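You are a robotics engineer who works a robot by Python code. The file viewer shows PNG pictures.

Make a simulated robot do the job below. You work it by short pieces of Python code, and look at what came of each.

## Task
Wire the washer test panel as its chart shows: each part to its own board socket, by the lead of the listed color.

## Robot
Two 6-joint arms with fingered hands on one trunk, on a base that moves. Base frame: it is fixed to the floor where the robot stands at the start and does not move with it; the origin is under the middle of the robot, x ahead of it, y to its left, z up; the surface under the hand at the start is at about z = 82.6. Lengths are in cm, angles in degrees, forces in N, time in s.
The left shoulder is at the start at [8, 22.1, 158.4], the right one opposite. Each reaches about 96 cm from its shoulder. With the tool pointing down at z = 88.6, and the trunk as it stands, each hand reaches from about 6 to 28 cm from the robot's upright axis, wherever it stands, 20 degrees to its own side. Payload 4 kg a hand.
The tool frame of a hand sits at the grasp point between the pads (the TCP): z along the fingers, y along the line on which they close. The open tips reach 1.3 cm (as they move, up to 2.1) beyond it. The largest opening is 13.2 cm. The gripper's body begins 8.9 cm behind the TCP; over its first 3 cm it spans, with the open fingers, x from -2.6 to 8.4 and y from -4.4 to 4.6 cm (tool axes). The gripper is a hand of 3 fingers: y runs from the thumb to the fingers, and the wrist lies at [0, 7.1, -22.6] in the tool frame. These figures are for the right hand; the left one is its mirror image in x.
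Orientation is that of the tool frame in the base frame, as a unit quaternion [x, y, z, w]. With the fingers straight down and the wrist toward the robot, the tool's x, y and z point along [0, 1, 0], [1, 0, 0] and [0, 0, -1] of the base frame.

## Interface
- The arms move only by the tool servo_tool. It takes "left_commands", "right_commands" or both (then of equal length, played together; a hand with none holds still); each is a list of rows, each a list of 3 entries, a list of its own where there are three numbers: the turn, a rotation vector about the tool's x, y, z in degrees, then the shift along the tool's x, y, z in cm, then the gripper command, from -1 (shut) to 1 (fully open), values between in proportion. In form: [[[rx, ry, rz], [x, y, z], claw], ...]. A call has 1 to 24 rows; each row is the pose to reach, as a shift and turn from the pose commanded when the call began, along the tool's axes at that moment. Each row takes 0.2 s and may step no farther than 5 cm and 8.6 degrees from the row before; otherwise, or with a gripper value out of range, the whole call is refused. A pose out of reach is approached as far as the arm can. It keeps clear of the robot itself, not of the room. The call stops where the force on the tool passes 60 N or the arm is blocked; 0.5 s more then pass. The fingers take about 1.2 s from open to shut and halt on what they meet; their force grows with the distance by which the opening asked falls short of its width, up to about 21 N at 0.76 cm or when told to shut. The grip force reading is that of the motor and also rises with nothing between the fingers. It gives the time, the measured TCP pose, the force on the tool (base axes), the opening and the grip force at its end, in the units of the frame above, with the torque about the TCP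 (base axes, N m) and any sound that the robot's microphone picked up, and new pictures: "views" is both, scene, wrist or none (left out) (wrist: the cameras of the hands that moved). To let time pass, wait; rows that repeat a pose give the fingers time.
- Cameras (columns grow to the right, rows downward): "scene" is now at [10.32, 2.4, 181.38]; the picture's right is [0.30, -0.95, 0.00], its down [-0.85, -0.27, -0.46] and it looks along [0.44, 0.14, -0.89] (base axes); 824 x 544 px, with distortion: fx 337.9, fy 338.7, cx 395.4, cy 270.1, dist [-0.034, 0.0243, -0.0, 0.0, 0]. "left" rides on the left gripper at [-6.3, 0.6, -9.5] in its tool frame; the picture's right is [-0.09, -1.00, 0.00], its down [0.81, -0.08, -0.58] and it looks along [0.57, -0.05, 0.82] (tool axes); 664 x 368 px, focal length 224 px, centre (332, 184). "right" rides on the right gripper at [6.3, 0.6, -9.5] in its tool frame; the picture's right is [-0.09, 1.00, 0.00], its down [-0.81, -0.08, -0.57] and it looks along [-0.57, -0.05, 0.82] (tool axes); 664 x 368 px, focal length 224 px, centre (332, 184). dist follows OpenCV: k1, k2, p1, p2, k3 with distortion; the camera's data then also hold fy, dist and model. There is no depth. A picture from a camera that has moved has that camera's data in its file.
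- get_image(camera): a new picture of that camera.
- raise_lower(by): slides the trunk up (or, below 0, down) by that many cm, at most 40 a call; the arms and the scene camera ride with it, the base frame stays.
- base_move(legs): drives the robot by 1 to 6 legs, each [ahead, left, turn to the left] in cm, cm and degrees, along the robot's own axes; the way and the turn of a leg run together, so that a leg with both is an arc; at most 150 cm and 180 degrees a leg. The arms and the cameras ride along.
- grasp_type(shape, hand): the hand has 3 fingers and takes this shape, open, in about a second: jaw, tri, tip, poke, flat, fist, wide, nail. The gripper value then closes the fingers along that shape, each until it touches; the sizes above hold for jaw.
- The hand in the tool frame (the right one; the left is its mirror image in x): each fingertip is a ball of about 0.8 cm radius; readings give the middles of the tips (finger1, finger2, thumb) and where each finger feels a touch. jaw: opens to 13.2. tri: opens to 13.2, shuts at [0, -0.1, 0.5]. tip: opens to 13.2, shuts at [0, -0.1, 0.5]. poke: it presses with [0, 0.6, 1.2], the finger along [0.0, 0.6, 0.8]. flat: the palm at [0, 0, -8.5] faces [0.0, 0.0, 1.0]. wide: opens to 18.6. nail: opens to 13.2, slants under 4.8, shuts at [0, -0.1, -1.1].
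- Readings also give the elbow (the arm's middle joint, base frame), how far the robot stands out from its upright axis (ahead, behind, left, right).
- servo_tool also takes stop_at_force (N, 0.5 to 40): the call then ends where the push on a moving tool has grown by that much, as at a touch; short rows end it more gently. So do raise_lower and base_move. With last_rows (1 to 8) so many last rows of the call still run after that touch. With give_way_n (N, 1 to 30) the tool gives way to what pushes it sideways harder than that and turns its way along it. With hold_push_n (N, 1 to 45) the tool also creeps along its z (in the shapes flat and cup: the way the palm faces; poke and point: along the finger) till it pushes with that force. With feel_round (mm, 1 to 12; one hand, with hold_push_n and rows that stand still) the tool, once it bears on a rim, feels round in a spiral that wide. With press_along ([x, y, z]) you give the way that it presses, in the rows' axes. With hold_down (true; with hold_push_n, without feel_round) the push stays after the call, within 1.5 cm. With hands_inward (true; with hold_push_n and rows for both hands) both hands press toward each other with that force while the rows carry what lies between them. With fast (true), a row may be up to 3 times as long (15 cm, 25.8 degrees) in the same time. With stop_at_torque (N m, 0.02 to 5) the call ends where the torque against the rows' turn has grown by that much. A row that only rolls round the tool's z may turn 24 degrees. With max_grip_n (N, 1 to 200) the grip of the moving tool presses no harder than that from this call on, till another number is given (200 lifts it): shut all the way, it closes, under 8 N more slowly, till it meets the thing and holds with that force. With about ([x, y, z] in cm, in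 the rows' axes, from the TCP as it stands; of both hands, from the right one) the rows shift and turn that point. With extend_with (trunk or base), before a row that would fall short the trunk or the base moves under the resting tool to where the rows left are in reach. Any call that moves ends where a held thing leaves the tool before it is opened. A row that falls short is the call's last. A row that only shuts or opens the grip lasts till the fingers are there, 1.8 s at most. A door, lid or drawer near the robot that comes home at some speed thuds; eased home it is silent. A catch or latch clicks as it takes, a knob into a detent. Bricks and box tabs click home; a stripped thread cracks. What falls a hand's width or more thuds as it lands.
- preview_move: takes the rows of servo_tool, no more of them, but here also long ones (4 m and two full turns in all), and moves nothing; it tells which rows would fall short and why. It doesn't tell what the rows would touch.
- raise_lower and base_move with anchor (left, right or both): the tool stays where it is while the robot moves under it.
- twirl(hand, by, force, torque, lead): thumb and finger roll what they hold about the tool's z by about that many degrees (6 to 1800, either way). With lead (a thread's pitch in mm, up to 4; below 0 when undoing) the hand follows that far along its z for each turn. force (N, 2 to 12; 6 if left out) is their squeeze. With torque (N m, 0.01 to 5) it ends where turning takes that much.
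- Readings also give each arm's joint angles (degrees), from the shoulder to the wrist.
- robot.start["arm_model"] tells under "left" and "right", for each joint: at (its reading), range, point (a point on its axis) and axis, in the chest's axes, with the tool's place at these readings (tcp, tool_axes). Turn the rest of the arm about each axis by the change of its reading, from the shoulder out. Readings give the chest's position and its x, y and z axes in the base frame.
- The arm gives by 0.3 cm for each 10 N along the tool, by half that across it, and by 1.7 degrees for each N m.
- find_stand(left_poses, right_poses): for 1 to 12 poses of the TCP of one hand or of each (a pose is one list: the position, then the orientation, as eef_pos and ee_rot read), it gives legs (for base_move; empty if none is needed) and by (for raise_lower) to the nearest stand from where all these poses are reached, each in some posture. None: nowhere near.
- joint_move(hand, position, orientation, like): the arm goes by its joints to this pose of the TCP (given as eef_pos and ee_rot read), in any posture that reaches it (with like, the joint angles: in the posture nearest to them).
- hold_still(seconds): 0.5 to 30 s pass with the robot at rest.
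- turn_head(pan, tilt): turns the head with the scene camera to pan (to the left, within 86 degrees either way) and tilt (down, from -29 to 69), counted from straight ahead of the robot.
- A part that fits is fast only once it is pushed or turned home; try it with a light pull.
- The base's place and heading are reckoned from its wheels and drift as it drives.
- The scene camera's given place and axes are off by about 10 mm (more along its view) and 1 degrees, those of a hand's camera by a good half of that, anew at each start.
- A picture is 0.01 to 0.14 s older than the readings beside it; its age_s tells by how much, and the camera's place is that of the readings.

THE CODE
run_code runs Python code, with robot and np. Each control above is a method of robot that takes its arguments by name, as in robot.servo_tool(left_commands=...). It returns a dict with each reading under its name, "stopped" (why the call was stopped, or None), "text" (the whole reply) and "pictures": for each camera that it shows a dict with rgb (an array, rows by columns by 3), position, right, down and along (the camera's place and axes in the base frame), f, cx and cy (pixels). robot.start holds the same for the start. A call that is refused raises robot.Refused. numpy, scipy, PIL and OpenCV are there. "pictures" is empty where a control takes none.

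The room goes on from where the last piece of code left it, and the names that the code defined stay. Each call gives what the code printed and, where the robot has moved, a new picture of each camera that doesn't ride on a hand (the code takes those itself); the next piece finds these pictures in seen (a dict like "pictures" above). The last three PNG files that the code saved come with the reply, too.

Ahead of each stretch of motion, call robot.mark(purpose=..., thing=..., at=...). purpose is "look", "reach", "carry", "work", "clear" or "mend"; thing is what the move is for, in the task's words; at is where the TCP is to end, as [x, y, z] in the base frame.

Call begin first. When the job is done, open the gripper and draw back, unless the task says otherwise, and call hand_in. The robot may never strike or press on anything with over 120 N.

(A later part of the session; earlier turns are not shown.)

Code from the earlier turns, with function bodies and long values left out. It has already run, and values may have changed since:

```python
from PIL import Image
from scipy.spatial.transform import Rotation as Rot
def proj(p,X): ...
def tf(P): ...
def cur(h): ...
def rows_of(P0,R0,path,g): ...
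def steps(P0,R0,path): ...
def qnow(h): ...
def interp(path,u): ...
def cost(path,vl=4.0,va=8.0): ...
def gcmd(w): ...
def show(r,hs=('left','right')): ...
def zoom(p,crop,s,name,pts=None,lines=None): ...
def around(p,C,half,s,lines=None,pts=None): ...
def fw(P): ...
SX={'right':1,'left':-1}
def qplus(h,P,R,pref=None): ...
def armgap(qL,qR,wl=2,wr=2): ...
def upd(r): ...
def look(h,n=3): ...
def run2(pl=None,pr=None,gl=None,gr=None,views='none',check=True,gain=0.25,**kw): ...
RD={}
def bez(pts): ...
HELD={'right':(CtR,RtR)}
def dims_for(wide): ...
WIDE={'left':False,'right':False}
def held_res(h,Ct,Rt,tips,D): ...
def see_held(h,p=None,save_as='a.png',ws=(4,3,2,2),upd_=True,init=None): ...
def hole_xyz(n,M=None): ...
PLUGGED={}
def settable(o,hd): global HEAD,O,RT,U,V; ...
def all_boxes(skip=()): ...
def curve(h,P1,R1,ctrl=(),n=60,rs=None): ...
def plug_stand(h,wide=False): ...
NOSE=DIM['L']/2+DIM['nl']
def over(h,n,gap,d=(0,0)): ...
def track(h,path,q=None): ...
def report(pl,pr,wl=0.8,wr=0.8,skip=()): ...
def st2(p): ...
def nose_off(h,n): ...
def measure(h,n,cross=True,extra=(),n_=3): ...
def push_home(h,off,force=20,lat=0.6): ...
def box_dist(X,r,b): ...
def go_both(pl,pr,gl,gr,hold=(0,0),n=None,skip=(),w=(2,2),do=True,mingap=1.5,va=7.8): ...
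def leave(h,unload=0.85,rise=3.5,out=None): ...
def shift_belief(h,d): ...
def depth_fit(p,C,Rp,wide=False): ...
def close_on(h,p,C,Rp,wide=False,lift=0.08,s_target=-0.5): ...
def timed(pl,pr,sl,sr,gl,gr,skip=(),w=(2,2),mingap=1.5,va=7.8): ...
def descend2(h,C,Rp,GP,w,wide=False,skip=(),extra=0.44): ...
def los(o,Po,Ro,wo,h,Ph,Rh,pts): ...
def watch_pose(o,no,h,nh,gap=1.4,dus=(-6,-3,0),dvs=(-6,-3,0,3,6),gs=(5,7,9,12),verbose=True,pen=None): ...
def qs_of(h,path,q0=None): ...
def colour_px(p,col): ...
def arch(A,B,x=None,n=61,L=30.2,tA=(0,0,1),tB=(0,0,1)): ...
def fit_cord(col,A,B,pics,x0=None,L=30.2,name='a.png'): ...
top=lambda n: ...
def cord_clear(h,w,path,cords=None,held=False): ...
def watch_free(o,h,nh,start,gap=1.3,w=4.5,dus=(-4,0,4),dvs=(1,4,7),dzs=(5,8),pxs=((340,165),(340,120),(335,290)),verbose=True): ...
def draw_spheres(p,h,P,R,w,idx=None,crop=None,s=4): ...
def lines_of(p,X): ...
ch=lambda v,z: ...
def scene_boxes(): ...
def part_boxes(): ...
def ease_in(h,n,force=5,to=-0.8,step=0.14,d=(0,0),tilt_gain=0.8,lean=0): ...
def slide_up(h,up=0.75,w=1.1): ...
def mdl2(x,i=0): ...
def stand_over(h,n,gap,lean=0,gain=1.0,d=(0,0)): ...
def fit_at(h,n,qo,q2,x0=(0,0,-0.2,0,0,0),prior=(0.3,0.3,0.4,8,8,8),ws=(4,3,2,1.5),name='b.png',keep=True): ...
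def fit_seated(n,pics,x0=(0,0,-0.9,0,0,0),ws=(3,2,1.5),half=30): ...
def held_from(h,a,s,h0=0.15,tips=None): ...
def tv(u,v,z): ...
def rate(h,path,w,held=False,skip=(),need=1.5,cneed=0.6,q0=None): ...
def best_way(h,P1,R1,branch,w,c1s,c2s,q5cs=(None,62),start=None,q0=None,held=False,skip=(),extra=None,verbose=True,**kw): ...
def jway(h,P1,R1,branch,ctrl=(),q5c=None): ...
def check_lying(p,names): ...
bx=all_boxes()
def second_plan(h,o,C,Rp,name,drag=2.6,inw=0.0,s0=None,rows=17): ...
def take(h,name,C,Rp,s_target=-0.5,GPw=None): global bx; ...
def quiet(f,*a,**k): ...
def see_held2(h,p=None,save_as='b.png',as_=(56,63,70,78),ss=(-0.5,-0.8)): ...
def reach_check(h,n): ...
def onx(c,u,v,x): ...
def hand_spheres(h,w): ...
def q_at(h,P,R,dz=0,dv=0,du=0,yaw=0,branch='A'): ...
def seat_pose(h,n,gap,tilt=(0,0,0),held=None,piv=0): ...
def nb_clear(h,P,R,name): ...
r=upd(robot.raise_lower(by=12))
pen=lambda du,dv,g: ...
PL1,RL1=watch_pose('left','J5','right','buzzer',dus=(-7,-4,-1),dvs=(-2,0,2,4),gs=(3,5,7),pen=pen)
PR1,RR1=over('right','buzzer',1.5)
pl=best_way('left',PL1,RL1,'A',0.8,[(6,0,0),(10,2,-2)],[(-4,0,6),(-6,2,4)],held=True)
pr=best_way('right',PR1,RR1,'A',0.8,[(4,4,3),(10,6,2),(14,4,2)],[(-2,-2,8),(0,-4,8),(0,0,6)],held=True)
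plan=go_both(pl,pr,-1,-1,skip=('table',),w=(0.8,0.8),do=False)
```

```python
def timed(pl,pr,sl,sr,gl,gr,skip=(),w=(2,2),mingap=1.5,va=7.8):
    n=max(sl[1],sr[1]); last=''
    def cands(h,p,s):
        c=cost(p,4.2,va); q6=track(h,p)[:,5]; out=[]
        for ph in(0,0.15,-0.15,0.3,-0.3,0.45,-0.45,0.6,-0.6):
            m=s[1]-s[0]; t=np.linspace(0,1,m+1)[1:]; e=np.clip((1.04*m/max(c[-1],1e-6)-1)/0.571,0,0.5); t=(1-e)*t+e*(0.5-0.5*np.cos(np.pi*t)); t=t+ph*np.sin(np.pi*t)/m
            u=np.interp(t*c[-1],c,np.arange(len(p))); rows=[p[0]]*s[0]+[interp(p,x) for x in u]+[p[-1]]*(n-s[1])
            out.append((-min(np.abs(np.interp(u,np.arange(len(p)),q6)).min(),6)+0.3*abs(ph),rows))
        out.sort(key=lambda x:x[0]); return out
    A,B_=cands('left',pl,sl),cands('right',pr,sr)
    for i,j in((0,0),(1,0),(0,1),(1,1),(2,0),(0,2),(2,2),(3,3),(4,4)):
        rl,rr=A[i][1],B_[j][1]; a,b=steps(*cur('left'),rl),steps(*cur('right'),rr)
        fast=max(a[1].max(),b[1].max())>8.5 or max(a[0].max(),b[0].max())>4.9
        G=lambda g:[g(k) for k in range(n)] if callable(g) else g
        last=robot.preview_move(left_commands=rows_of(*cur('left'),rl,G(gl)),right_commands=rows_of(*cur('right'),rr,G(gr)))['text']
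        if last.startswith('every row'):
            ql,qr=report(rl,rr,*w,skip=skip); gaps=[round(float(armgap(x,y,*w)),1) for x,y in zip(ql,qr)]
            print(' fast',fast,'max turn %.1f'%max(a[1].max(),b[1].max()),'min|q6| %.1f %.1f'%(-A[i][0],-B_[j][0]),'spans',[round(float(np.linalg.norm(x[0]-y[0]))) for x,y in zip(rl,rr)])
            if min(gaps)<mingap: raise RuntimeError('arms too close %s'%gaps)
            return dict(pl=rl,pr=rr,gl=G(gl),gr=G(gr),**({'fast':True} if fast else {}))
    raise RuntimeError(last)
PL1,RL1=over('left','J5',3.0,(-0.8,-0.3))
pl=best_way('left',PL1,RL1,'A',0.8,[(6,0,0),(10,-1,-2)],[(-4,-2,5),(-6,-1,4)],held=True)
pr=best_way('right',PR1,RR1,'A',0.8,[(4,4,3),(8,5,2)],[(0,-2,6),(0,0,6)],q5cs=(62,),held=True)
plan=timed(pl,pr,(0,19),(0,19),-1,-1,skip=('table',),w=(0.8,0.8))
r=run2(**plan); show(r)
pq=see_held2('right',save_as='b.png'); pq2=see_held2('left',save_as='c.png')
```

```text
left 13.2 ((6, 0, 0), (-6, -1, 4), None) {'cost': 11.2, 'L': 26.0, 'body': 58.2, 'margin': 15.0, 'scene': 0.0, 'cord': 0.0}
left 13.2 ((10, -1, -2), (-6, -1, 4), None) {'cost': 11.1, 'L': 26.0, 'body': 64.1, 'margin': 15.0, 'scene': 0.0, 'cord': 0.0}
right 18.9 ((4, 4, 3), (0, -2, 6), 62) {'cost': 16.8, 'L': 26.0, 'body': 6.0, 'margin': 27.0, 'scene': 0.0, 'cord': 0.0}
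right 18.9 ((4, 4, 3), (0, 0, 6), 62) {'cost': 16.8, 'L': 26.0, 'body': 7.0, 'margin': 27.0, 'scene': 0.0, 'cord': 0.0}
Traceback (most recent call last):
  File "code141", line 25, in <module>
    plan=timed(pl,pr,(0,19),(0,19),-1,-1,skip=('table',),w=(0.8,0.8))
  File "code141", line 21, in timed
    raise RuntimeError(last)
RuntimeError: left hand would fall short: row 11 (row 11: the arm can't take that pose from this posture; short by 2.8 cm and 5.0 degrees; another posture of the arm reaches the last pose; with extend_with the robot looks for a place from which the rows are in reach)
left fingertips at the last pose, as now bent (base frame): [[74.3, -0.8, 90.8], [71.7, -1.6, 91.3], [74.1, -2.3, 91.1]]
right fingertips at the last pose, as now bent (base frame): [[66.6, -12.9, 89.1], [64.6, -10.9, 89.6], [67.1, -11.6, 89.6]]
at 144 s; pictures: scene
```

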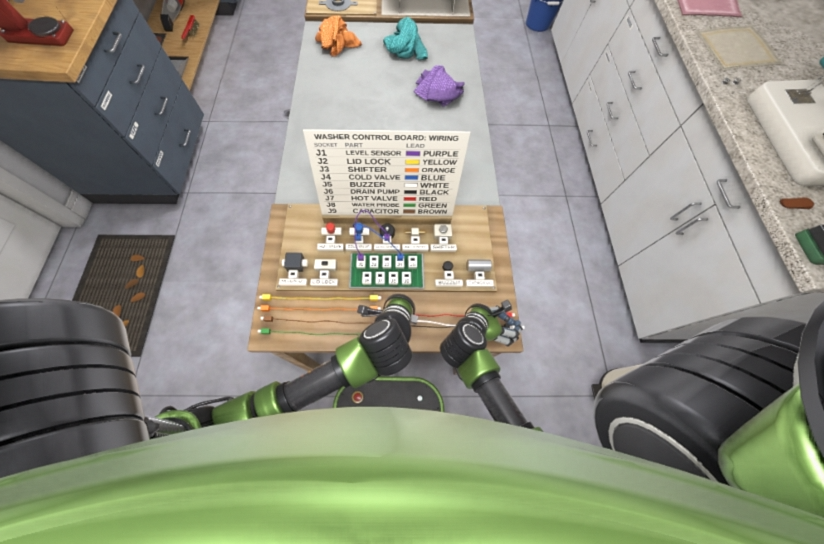

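```python
def try_spans(pl,pr,spans,*a,**k):
    for sl,sr in spans:
        try: return timed(pl,pr,sl,sr,*a,**k)
        except RuntimeError as e: print(sl,sr,str(e)[:130])
    raise RuntimeError('none')
plan=try_spans(pl,pr,[((4,17),(0,19)),((5,17),(0,18)),((4,18),(0,20))],-1,-1,skip=('table',),w=(0.8,0.8))
r=run2(**plan); show(r)
pq=see_held2('right',save_as='b.png'); pq2=see_held2('left',save_as='c.png')
```

```text
rows 19 arm gap 5.9 margins 15 27 body 60 6
 clear L ('plJ4', (2.66, 18)) R ('Pbuzzer', (2.96, 18)) TCP span max 29.7 end q [-21.  11.   0.  66.  43. -37. 157.] [ 13.   3.   0.  75.  52. -64. 127.]
 fast False max turn 8.1 min|q6| 5.9 3.8 spans [30, 29, 29, 29, 28, 27, 25, 24, 22, 20, 18, 17, 16, 15, 14, 14, 13, 13, 13]
t 147.7 stopped None
left TCP(table) [18.76 -6.53 95.86] F [-0.6, 0.1, -0.1] w 0.73 gf 21.1 q [-30.5, -15.4, 0.0, 90.9, 85.9, 1.0, 130.7] tips [[-1.2, -0.11, -0.01], [1.21, 1.26, 0.4], [0.01, -0.99, 0.26]]
right TCP(table) [ 18.1  -23.47  95.1 ] F [-0.3, 0.5, 0.5] w 0.42 gf 9.5 q [5.7, -26.7, 0.0, 103.9, 60.4, -18.7, 103.1] tips [[1.24, 0.05, 0.19], [-1.19, 1.12, 0.44], [0.04, -1.15, 0.43]]
   left_touch : [None, [0.87, 0.69, 0.48], [0.22, -0.48, 0.34]]
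   left hand out of reach, approached as far as the arm can : row 12 (row 12: the arm can't take that pose from this posture; short by 2.9 cm and 5.0 degrees)
   right_touch : [None, [-0.81, 0.55, 0.46], [-0.3, -0.63, 0.36]]
   left joints allow a turn about the tool's z of : [0.0, 0.0]
   right joints allow a turn about the tool's z of : [0.0, -330.0]
score 18.3 scale 0.976 sd [0.05 0.04 0.1  1.23 0.78 1.27] n 28 med px 0.14 a 67.6    tips in plug frame [[-0.15, 0.67, 1.87], [-0.54, -1.36, 0.18], [-0.55, 1.22, 0.29]] nose tip in tool [0.14 0.3  2.94] 
score 22.4 scale 0.984 sd [0.03 0.03 0.1  0.93 0.7  1.05] n 31 med px 0.14 a 66.1    tips in plug frame [[-0.21, -1.08, 1.66], [-0.4, 1.36, 0.29], [-0.57, -1.18, 0.19]] nose tip in tool [-0.14  0.47  2.76]
at 148 s; pictures: scene, b.png, c.png
```

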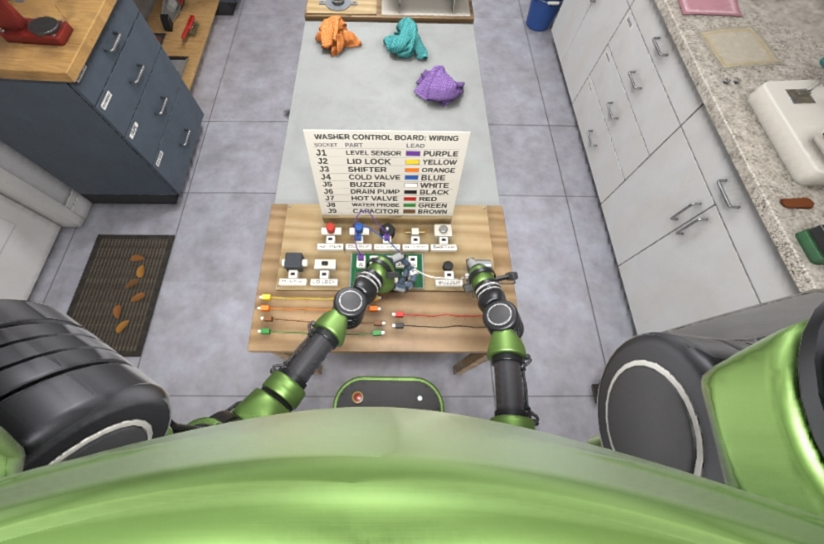

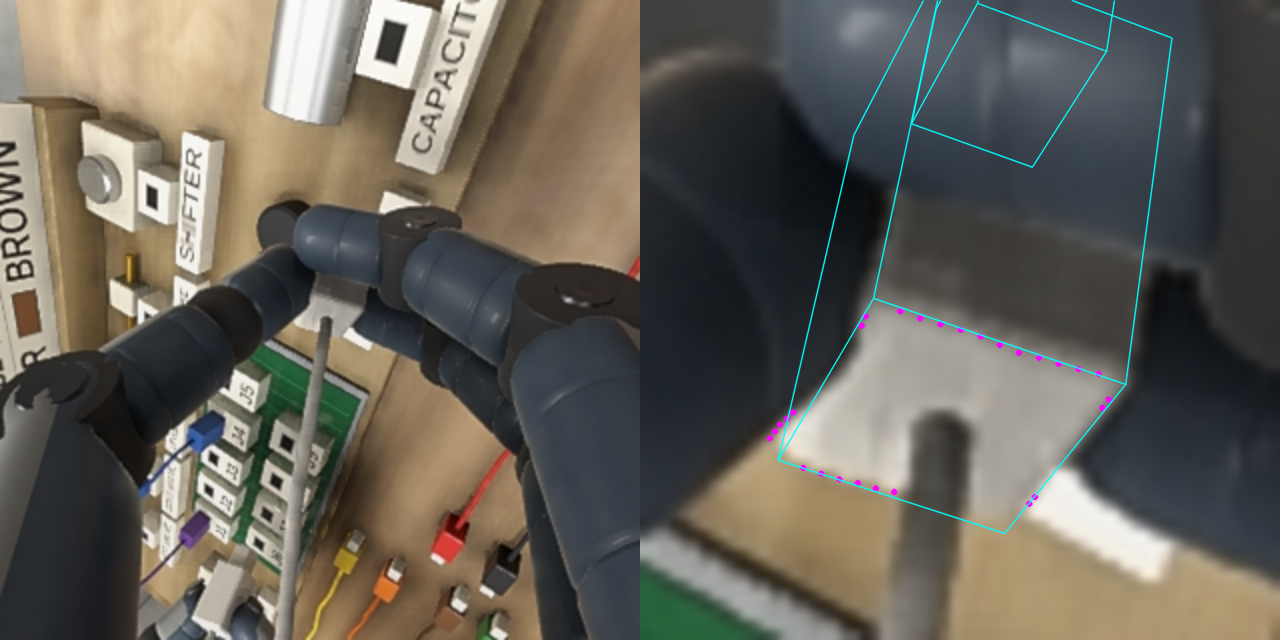

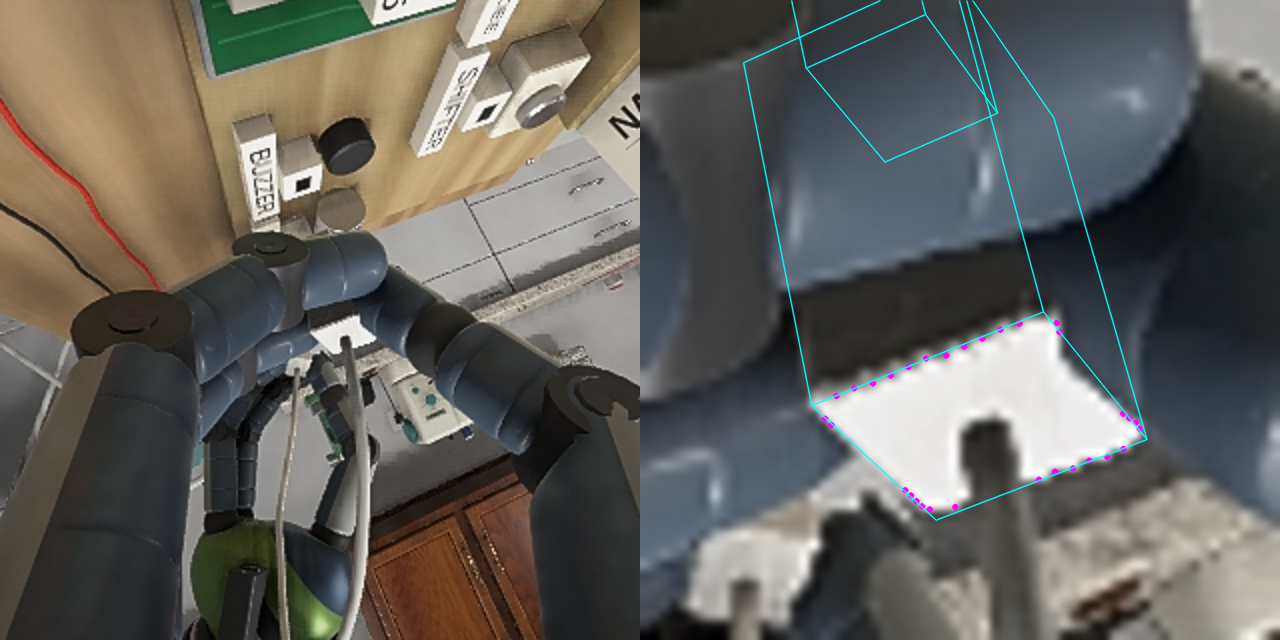

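```python
PR1,RR1=over('right','buzzer',1.5); PL1,RL1=over('left','J5',3.0,(-0.8,-0.3))
pl=jway('left',PL1,RL1,'A',[PL1+tv(-3,0,3)],q5c=qnow('left')[4]); pr=jway('right',PR1,RR1,'A',[PR1+tv(0,-1,4)])
pl[0]=cur('left'); pr[0]=cur('right')
print(rate('left',pl,0.8,True),rate('right',pr,0.8,True))
plan=try_spans(pl,pr,[((0,8),(0,8)),((0,7),(0,8)),((0,9),(0,9))],-1,-1,skip=('table',),w=(0.8,0.8))
r=run2(**plan); show(r)
pq=see_held2('right',save_as='b.png'); pq2=see_held2('left',save_as='c.png')
```

```text
(np.float64(6.711256619358593), {'cost': np.float64(4.9), 'L': 10, 'body': np.float64(79.5), 'margin': 19, 'scene': np.float64(0.0), 'cord': np.float64(0.41)}) (np.float64(5.533777131839283), {'cost': np.float64(4.9), 'L': 8, 'body': np.float64(7.0), 'margin': 39, 'scene': np.float64(0.0), 'cord': np.float64(0.0)})
rows 8 arm gap 9.9 margins 19 41 body 80 7
 clear L ('plJ4', (2.68, 18)) R ('Pbuzzer', (3.16, 18)) TCP span max 16.2 end q [-22.   8.   0.  70.  42. -33. 153.] [ 14.  -3.   0.  81.  54. -57. 125.]
 fast False max turn 6.4 min|q6| 5.2 6.0 spans [16, 15, 15, 14, 14, 13, 13, 13]
t 149.9 stopped None
left TCP(table) [27.02 -7.57 91.26] F [-0.2, 0.7, -0.2] w 0.77 gf 20.8 q [-22.4, 7.9, 0.0, 70.4, 41.5, -32.8, 153.2] tips [[-1.18, -0.09, -0.15], [1.21, 1.26, 0.4], [0.01, -0.99, 0.26]]
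right TCP(table) [ 22.58 -19.9   89.82] F [0.2, -0.1, -0.4] w 0.43 gf 9.4 q [13.6, -2.4, 0.0, 80.5, 54.4, -57.0, 124.4] tips [[1.14, -0.14, 0.25], [-1.19, 1.12, 0.44], [0.04, -1.15, 0.43]]
   left_touch : [None, [0.86, 0.77, 0.41], [0.27, -0.57, 0.33]]
   right_touch : [None, [-0.95, 0.63, 0.52], [-0.3, -0.6, 0.39]]
   left joints allow a turn about the tool's z of : [340.0, -10.0]
   right joints allow a turn about the tool's z of : [30.0, -120.0]
score 19.7 scale 0.983 sd [0.07 0.03 0.08 0.82 0.73 1.14] n 33 med px 0.19 a 67.8    tips in plug frame [[-0.15, 0.82, 1.65], [-0.61, -1.35, 0.2], [-0.51, 1.23, 0.25]] nose tip in tool [0.19 0.2  2.95] 
score 25.4 scale 0.980 sd [0.05 0.03 0.09 0.88 0.67 1.03] n 33 med px 0.13 a 66.3    tips in plug frame [[-0.34, -1.03, 1.75], [-0.42, 1.36, 0.3], [-0.56, -1.19, 0.23]] nose tip in tool [-0.14  0.43  2.78]
at 150 s; pictures: scene, b.png, c.png
```

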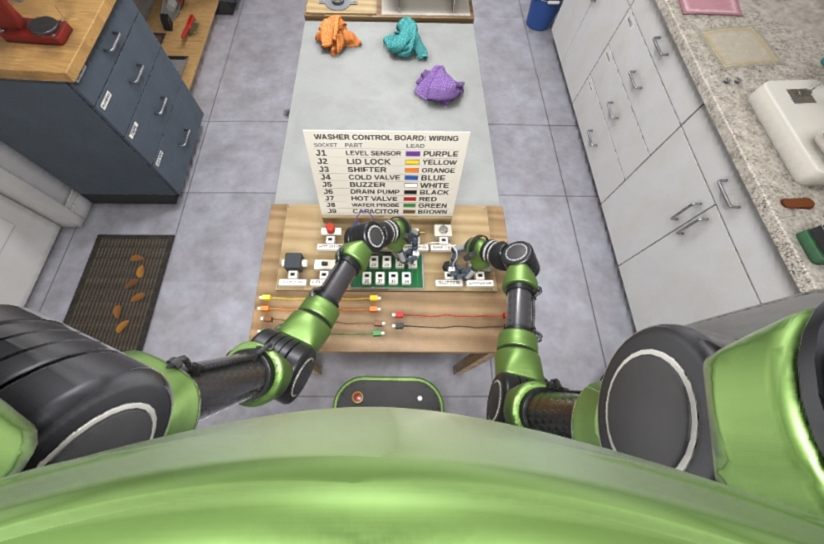

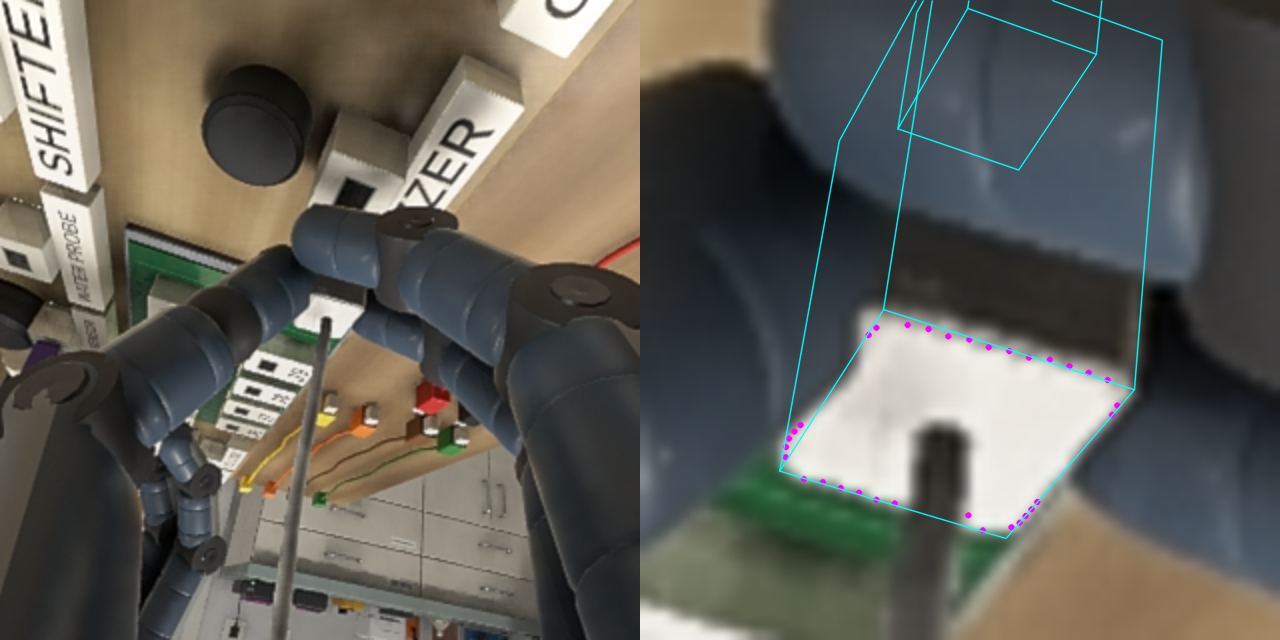

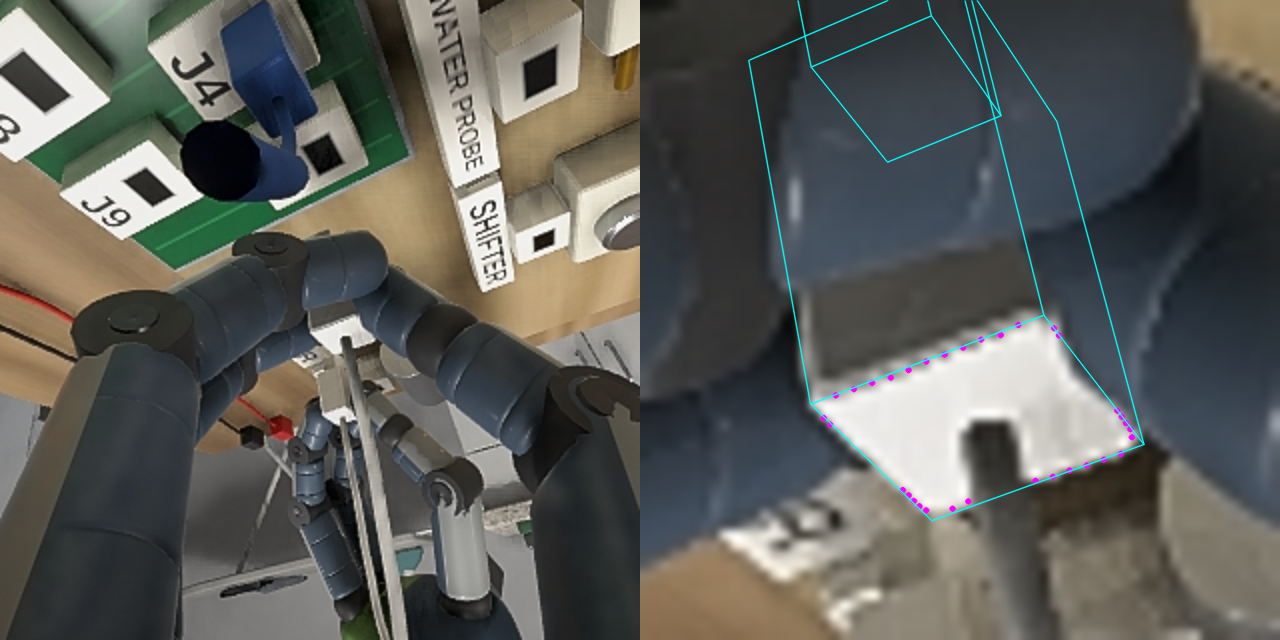

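```python
qo,qx,off=measure('right','buzzer')
Image.fromarray(np.vstack([qx[0]['rgb'],qo['rgb']])).resize((996,1104)).save('b.png')
```

```text
right fused: change [ 0.09 -0.01 -0.08 -3.12 -2.88  2.19] k [0.986, 1.067] a 64.9 cross pts [117] tips [[-0.12, 0.74, 1.78], [-0.74, -1.33, 0.24], [-0.53, 1.24, 0.42]]
nose against buzzer [ 0.33 -0.1   1.37] tilt [-2.63 -4.35  1.58]
at 150 s; pictures: a.png, b.png
```

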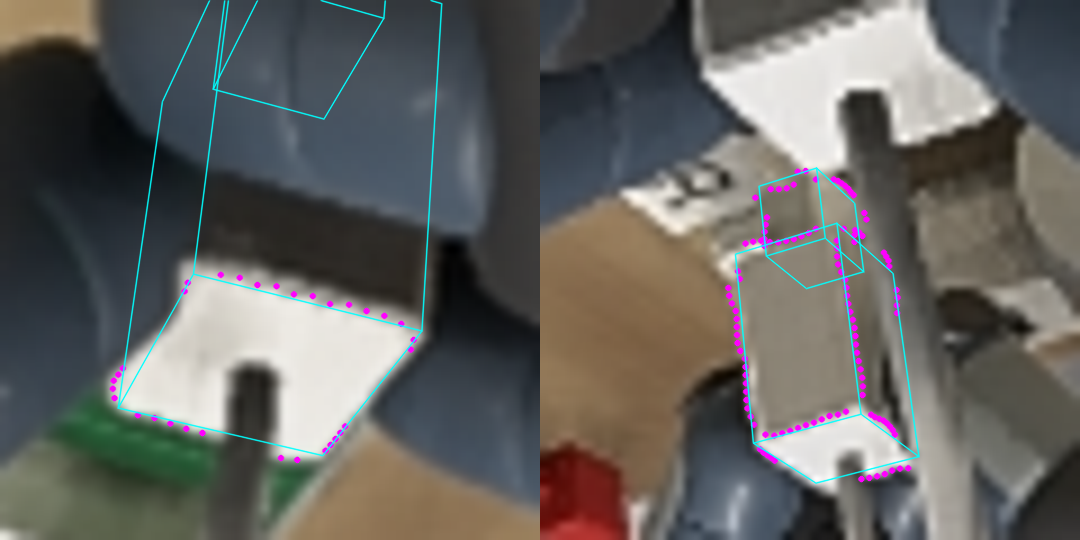

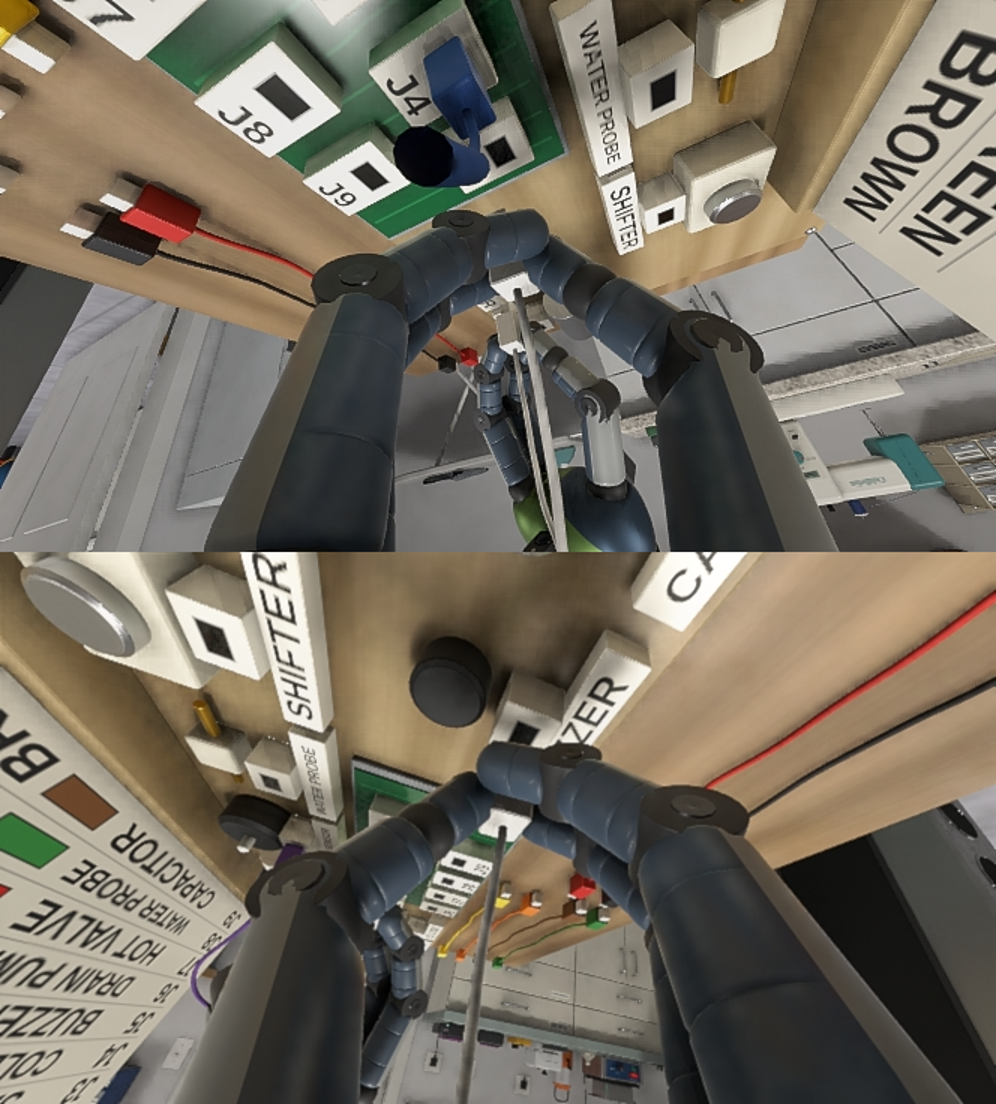

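```python
def hole_lines(p,n):
    c=hole_xyz(n); return lines_of(p,[fw(c+[a*0.42,b*0.6,0]) for a,b in((1,1),(1,-1),(-1,-1),(-1,1),(1,1))])
Image.fromarray(np.hstack([around(qo,fw(hole_xyz('buzzer')),24,10,hole_lines(qo,'buzzer')),around(qx[0],fw(hole_xyz('shifter')),24,10,hole_lines(qx[0],'shifter')),around(qx[0],fw(hole_xyz('J5')),24,10,hole_lines(qx[0],'J5'))])).save('c.png')
robot.mark(purpose='work',thing='white plug into buzzer socket',at=[float(x) for x in over('right','buzzer',-0.9)[0]])
r=ease_in('right','buzzer',force=4.5,d=(0.03,0)); print(r['right_gripper_force'])
qo,qx,off=measure('right','buzzer')
```

```text
rows 12 | stopped in row 11 (rig F [1.3, 0.3, 0.8] heard None touch [None, [-0.84, 0.63, 0.48], [-0.14, -0.56, 0.31]]
18.9
right fused: change [-0.12 -0.1   0.08  1.6   2.19 -2.69] k [0.986, 1.09] a 67.1 cross pts [71] tips [[-0.28, 1.12, 1.72], [-0.57, -1.25, 0.17], [-0.65, 1.24, 0.36]]
nose against buzzer [-0.09 -0.06 -0.17] tilt [ 1.85  1.51 -1.33]
at 153 s; pictures: scene, c.png, a.png
```

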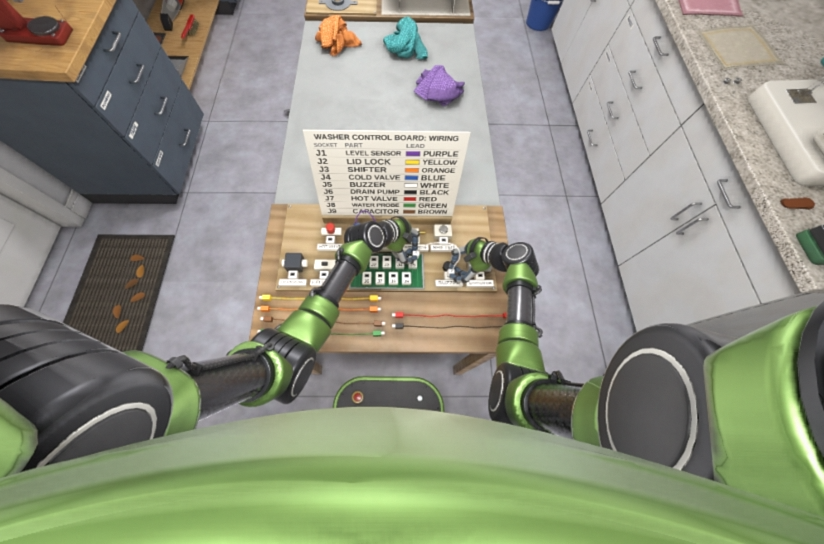

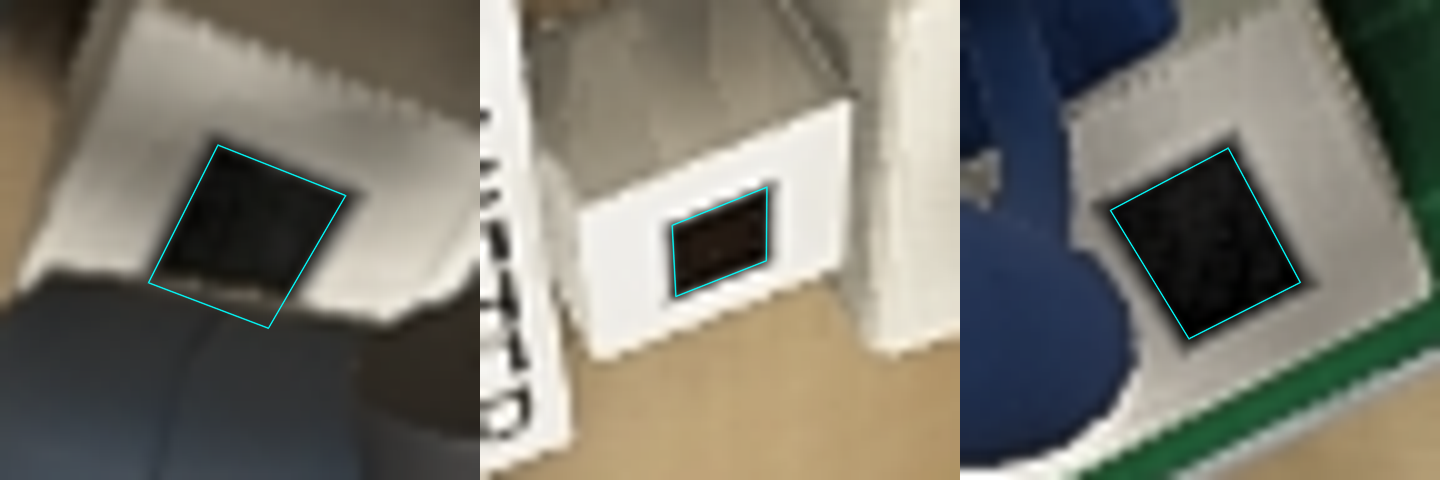

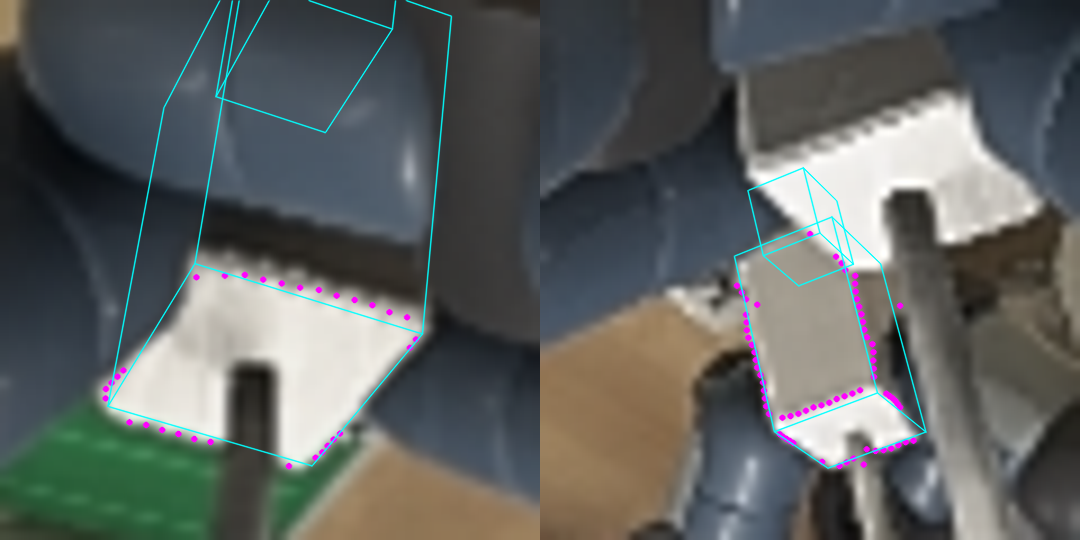

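```python
r=push_home('right',off)
pL=look('left'); pR_=look('right'); Image.fromarray(np.hstack([around(pL,fw(hole_xyz('buzzer')+[0,0,1]),30,10),around(pR_,fw(hole_xyz('buzzer')+[0,0,1]),50,6)])).save('a.png')
```

```text
push:  F [-2.5, 2.1, 15.5] heard snap tips [[1.18, -0.39, -0.03], [-1.23, 1.09, 0.39], [0.01, -1.07, 0.25]] touch [None, [-0.92, 0.63, 0.35], [-0.11, -0.63, 0.16]]
at 155 s; pictures: scene, a.png
```

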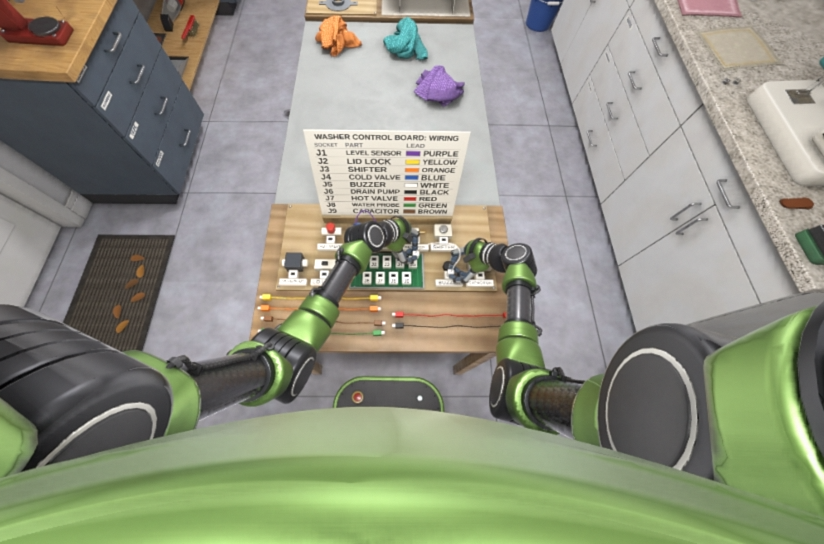

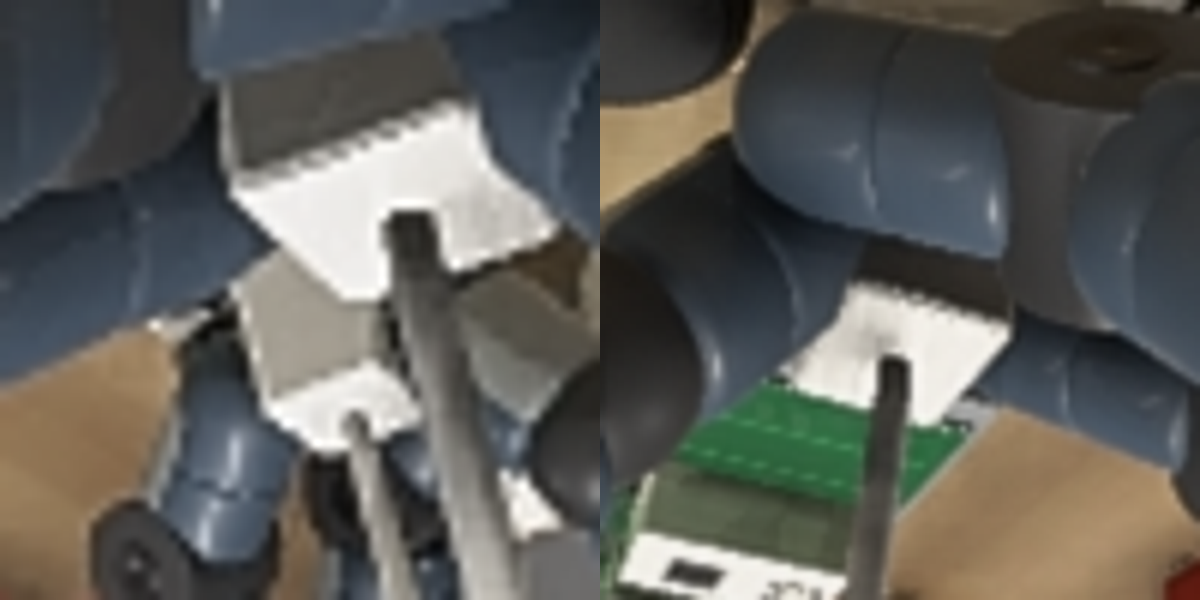

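```python
PLUGGED['buzzer']='white'; bx=all_boxes()
def release_and_hover(o,h,n,Ph,Rh,ctrl,skip,unload=0.85,**kw):
    a0,a1=leave(o,unload)
    Po,Ro=watch_free(o,h,n,a0,w=2.0,**kw)
    f_=bez([a0[0],a1[0],Po]); rv=Rot.from_matrix(a0[1].T@Ro).as_rotvec(); po=[(f_(s),a0[1]@Rot.from_rotvec(rv*s*s).as_matrix()) for s in np.linspace(0,1,31)]
    ph=curve(h,Ph,Rh,ctrl=ctrl); n_=max(10,int(cost(ph)[-1]*1.2)+3,int(cost(po)[-1]*1.2)+5)
    pa={h:ph,o:po}; sp={h:(1,n_),o:(4,n_)}; g={h:-1,o:lambda i:-1 if i==0 else gcmd(1.9)}; ww={h:0.8,o:1.9}
    return timed(pa['left'],pa['right'],sp['left'],sp['right'],g['left'],g['right'],skip=skip,w=(ww['left'],ww['right']))
PL1,RL1=seat_pose('left','J5',1.0,(8,0,-1.5)); print(qplus('left',PL1,RL1,'A').round(0),nb_clear('left',*seat_pose('left','J5',-0.25,(8,0,-1.5)),'plJ4'))
plan=release_and_hover('right','left','J5',PL1,RL1,[PL1+tv(0,-0.3,1.2)],('plbuzzer','buzzer'),dus=(-2,0,2,5),dvs=(0,1,3),dzs=(4,6))
robot.mark(purpose='carry',thing='white plug to J5',at=[float(x) for x in PL1])
r=run2(**plan); show(r)
pq=see_held2('left',save_as=None); qo,qx,off=measure('left','J5')
Image.fromarray(np.vstack([qo['rgb'],qx[0]['rgb']])).resize((996,1104)).save('b.png')
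```

```text
[-25.  12.   0.  64.  28. -33. 161.] 0.25
[8.3, -2, 0, 6, None, 0.38, [244.0, 158.0], 25.3, 11.0, 0, 4.41, 9.0, 38]
[8.8, 5, 3, 4, None, 0.37, [302.0, 203.0], 26.6, 12.5, 0, 2.86, 9.0, 44]
[9.0, 5, 0, 4, (340, 165), 0.8, [339.0, 167.0], 24.1, 9.8, 19, 3.06, 9.0, 47]
rows 10 arm gap 9.7 margins 11 38 body 82 45
 clear L ('plJ4', (1.24, 20)) R ('Pbuzzer', (0.91, 36)) TCP span max 14.9 end q [-25.  12.   0.  64.  28. -33. 161.] [ 15.  -5.   0.  90.  51. -64. 134.]
 fast False max turn 1.2 min|q6| 6.0 6.0 spans [14, 14, 14, 14, 14, 14, 14, 14, 15, 15]
t 158.1 stopped None
left TCP(table) [27.86 -7.6  89.27] F [-0.7, -0.1, -0.7] w 0.77 gf 20.7 q [-25.2, 12.0, 0.0, 64.3, 28.0, -32.2, 160.9] tips [[-1.18, -0.09, -0.15], [1.21, 1.26, 0.4], [0.01, -0.99, 0.26]]
right TCP(table) [ 20.65 -19.99  93.43] F [-0.5, 0.2, 0.0] w 2.06 gf 0.0 q [15.2, -5.7, 0.0, 90.2, 51.3, -63.5, 133.2] tips [[1.15, 1.77, 0.56], [-1.21, 1.64, 0.57], [-0.01, -1.8, 0.46]]
   left_touch : [None, [0.97, 0.72, 0.46], [0.19, -0.51, 0.27]]
   left joints allow a turn about the tool's z of : [100.0, 0.0]
   right joints allow a turn about the tool's z of : [20.0, -90.0]
score 17.6 scale 0.977 sd [0.04 0.04 0.1  0.97 0.68 1.14] n 29 med px 0.21 a 52.1    tips in plug frame [[-0.16, -0.98, 1.67], [-0.57, 1.24, 0.01], [-0.75, -1.29, 0.27]] nose tip in tool [-0.72  0.97  2.56] 
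left fused: change [-0.04 -0.05  0.11  0.59 -0.55 -1.21] k [0.978, 1.033] a 51.6 cross pts [57] tips [[-0.09, -0.91, 1.56], [-0.56, 1.28, -0.11], [-0.68, -1.25, 0.18]]
nose against J5 [-0.03  0.9   1.06] tilt [22.77  0.57 -8.85]
at 158 s; pictures: scene, a.png, b.png
```

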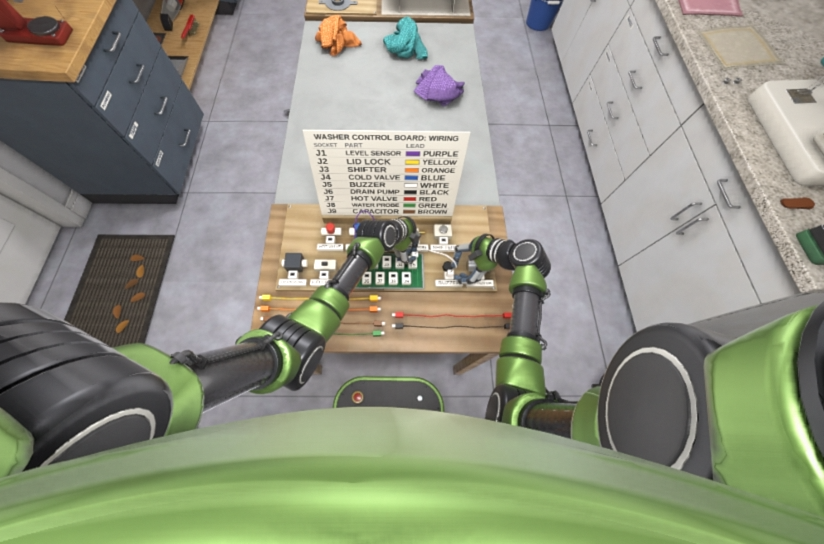

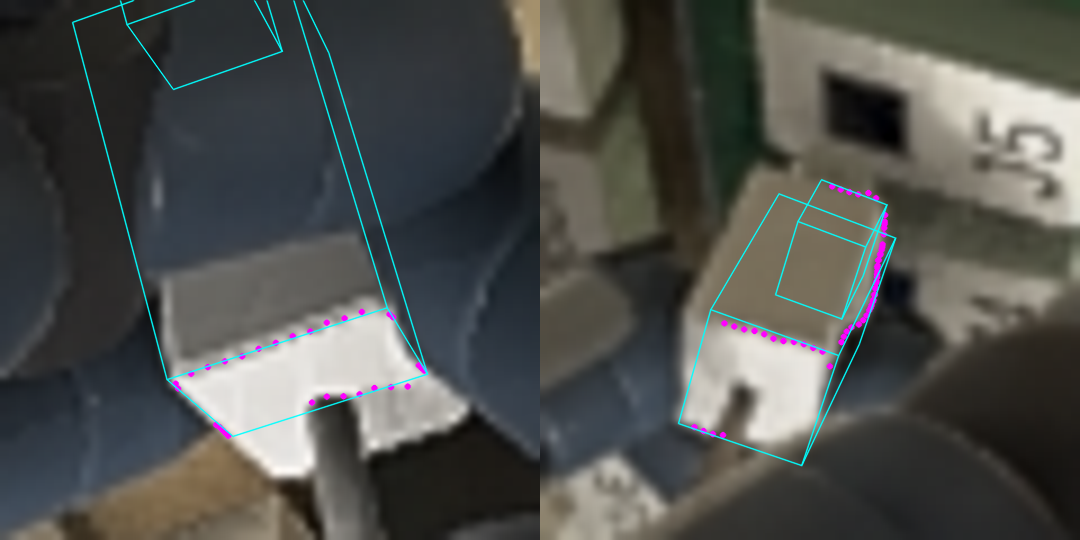

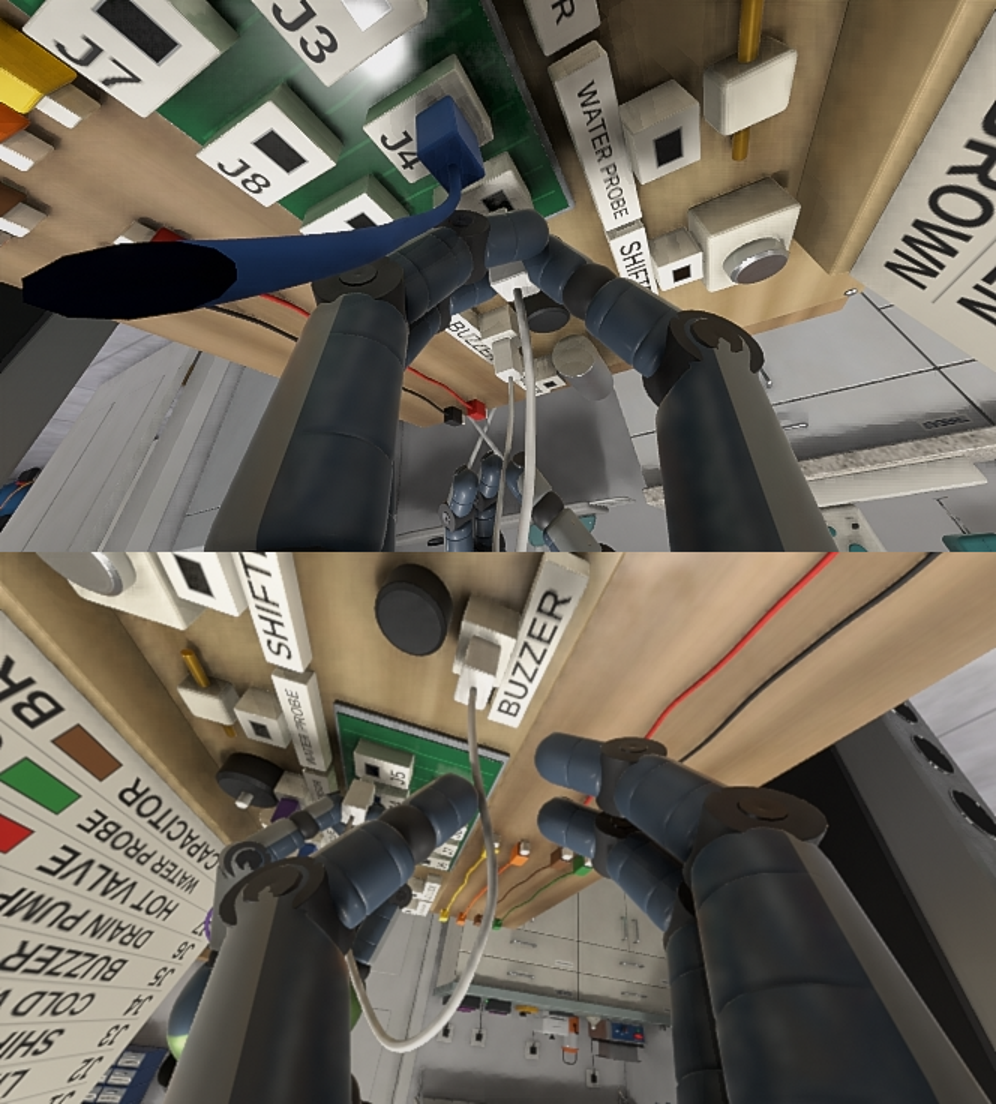

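```python
def a_of(h,Rt=None):
    Rt=HELD[h][1] if Rt is None else Rt; return np.degrees(np.arctan2(Rt[2,0],Rt[:,0]@np.array([SX[h]*0.906,0.423,0])))
def see_held2(h,p=None,save_as='b.png',as_=(60,66,72,78),ss=(-0.5,-0.8),a0=66):
    p=p or look(h); tips=p['tips']; lo=int(np.argmin(tips[:2,0]*SX[h])); best=None; keep=HELD[h]
    for init in [keep]+[held_from(h,a,s,0.25,(tips[lo],tips[2])) for a in as_ for s in ss]:
        try: _,txt=quiet(see_held,h,p,None,(3,2.5,2,2),True,init)
        except Exception: continue
        Ct,Rt=HELD[h]; L_,E,N=p['rear']; P,R=p['tcp']; e=np.abs(((proj(p,P+(Ct+L_@Rt.T)@R.T)-E)*N).sum(1))
        sc_=np.exp(-(e/0.4)**2).sum()-0.5*np.sum(held_res(h,Ct,Rt,tips,dims_for(WIDE[h]))**2)-((a_of(h)-a0)/6)**2
        if best is None or sc_>best[0]: best=(sc_,(Ct,Rt),txt,p['im'])
    HELD[h]=best[1]; print('score %.1f'%best[0],best[2][best[2].index('scale'):].replace('\n',' '))
    if save_as: Image.fromarray(np.hstack([zoom(p,(172,24,492,344),2,None),best[3]])).save(save_as)
    return p
pq=see_held2('left',save_as=None); nose_off('left','J5'); qo,qx,off=measure('left','J5')
print(nb_clear('left',*cur('left'),'plJ4'))
Image.fromarray(fit_seated('buzzer',[qo,qx[0]])).save('b.png')
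```

```text
score 17.3 scale 0.974 sd [0.04 0.04 0.1  1.02 0.95 1.29] n 22 med px 0.05 a 65.8    tips in plug frame [[-0.34, -1.04, 1.76], [-0.44, 1.34, 0.28], [-0.58, -1.21, 0.24]] nose tip in tool [-0.15  0.47  2.78] 
nose against J5 [-0.03  0.02  0.96] tilt [ 8.6   0.03 -2.14]
left fused: change [ 0.04  0.   -0.08 -1.71 -0.66 -0.25] k [0.976, 1.041] a 65.1 cross pts [103] tips [[-0.35, -1.09, 1.81], [-0.47, 1.32, 0.41], [-0.6, -1.22, 0.29]]
nose against J5 [-0.02 -0.03  0.92] tilt [ 9.25 -0.37 -0.46]
1.23
buzzer nose, tilt [-0.   -0.03 -0.89  1.59 -0.75 -1.49] med 0.23 143
at 158 s; pictures: a.png, b.png
```

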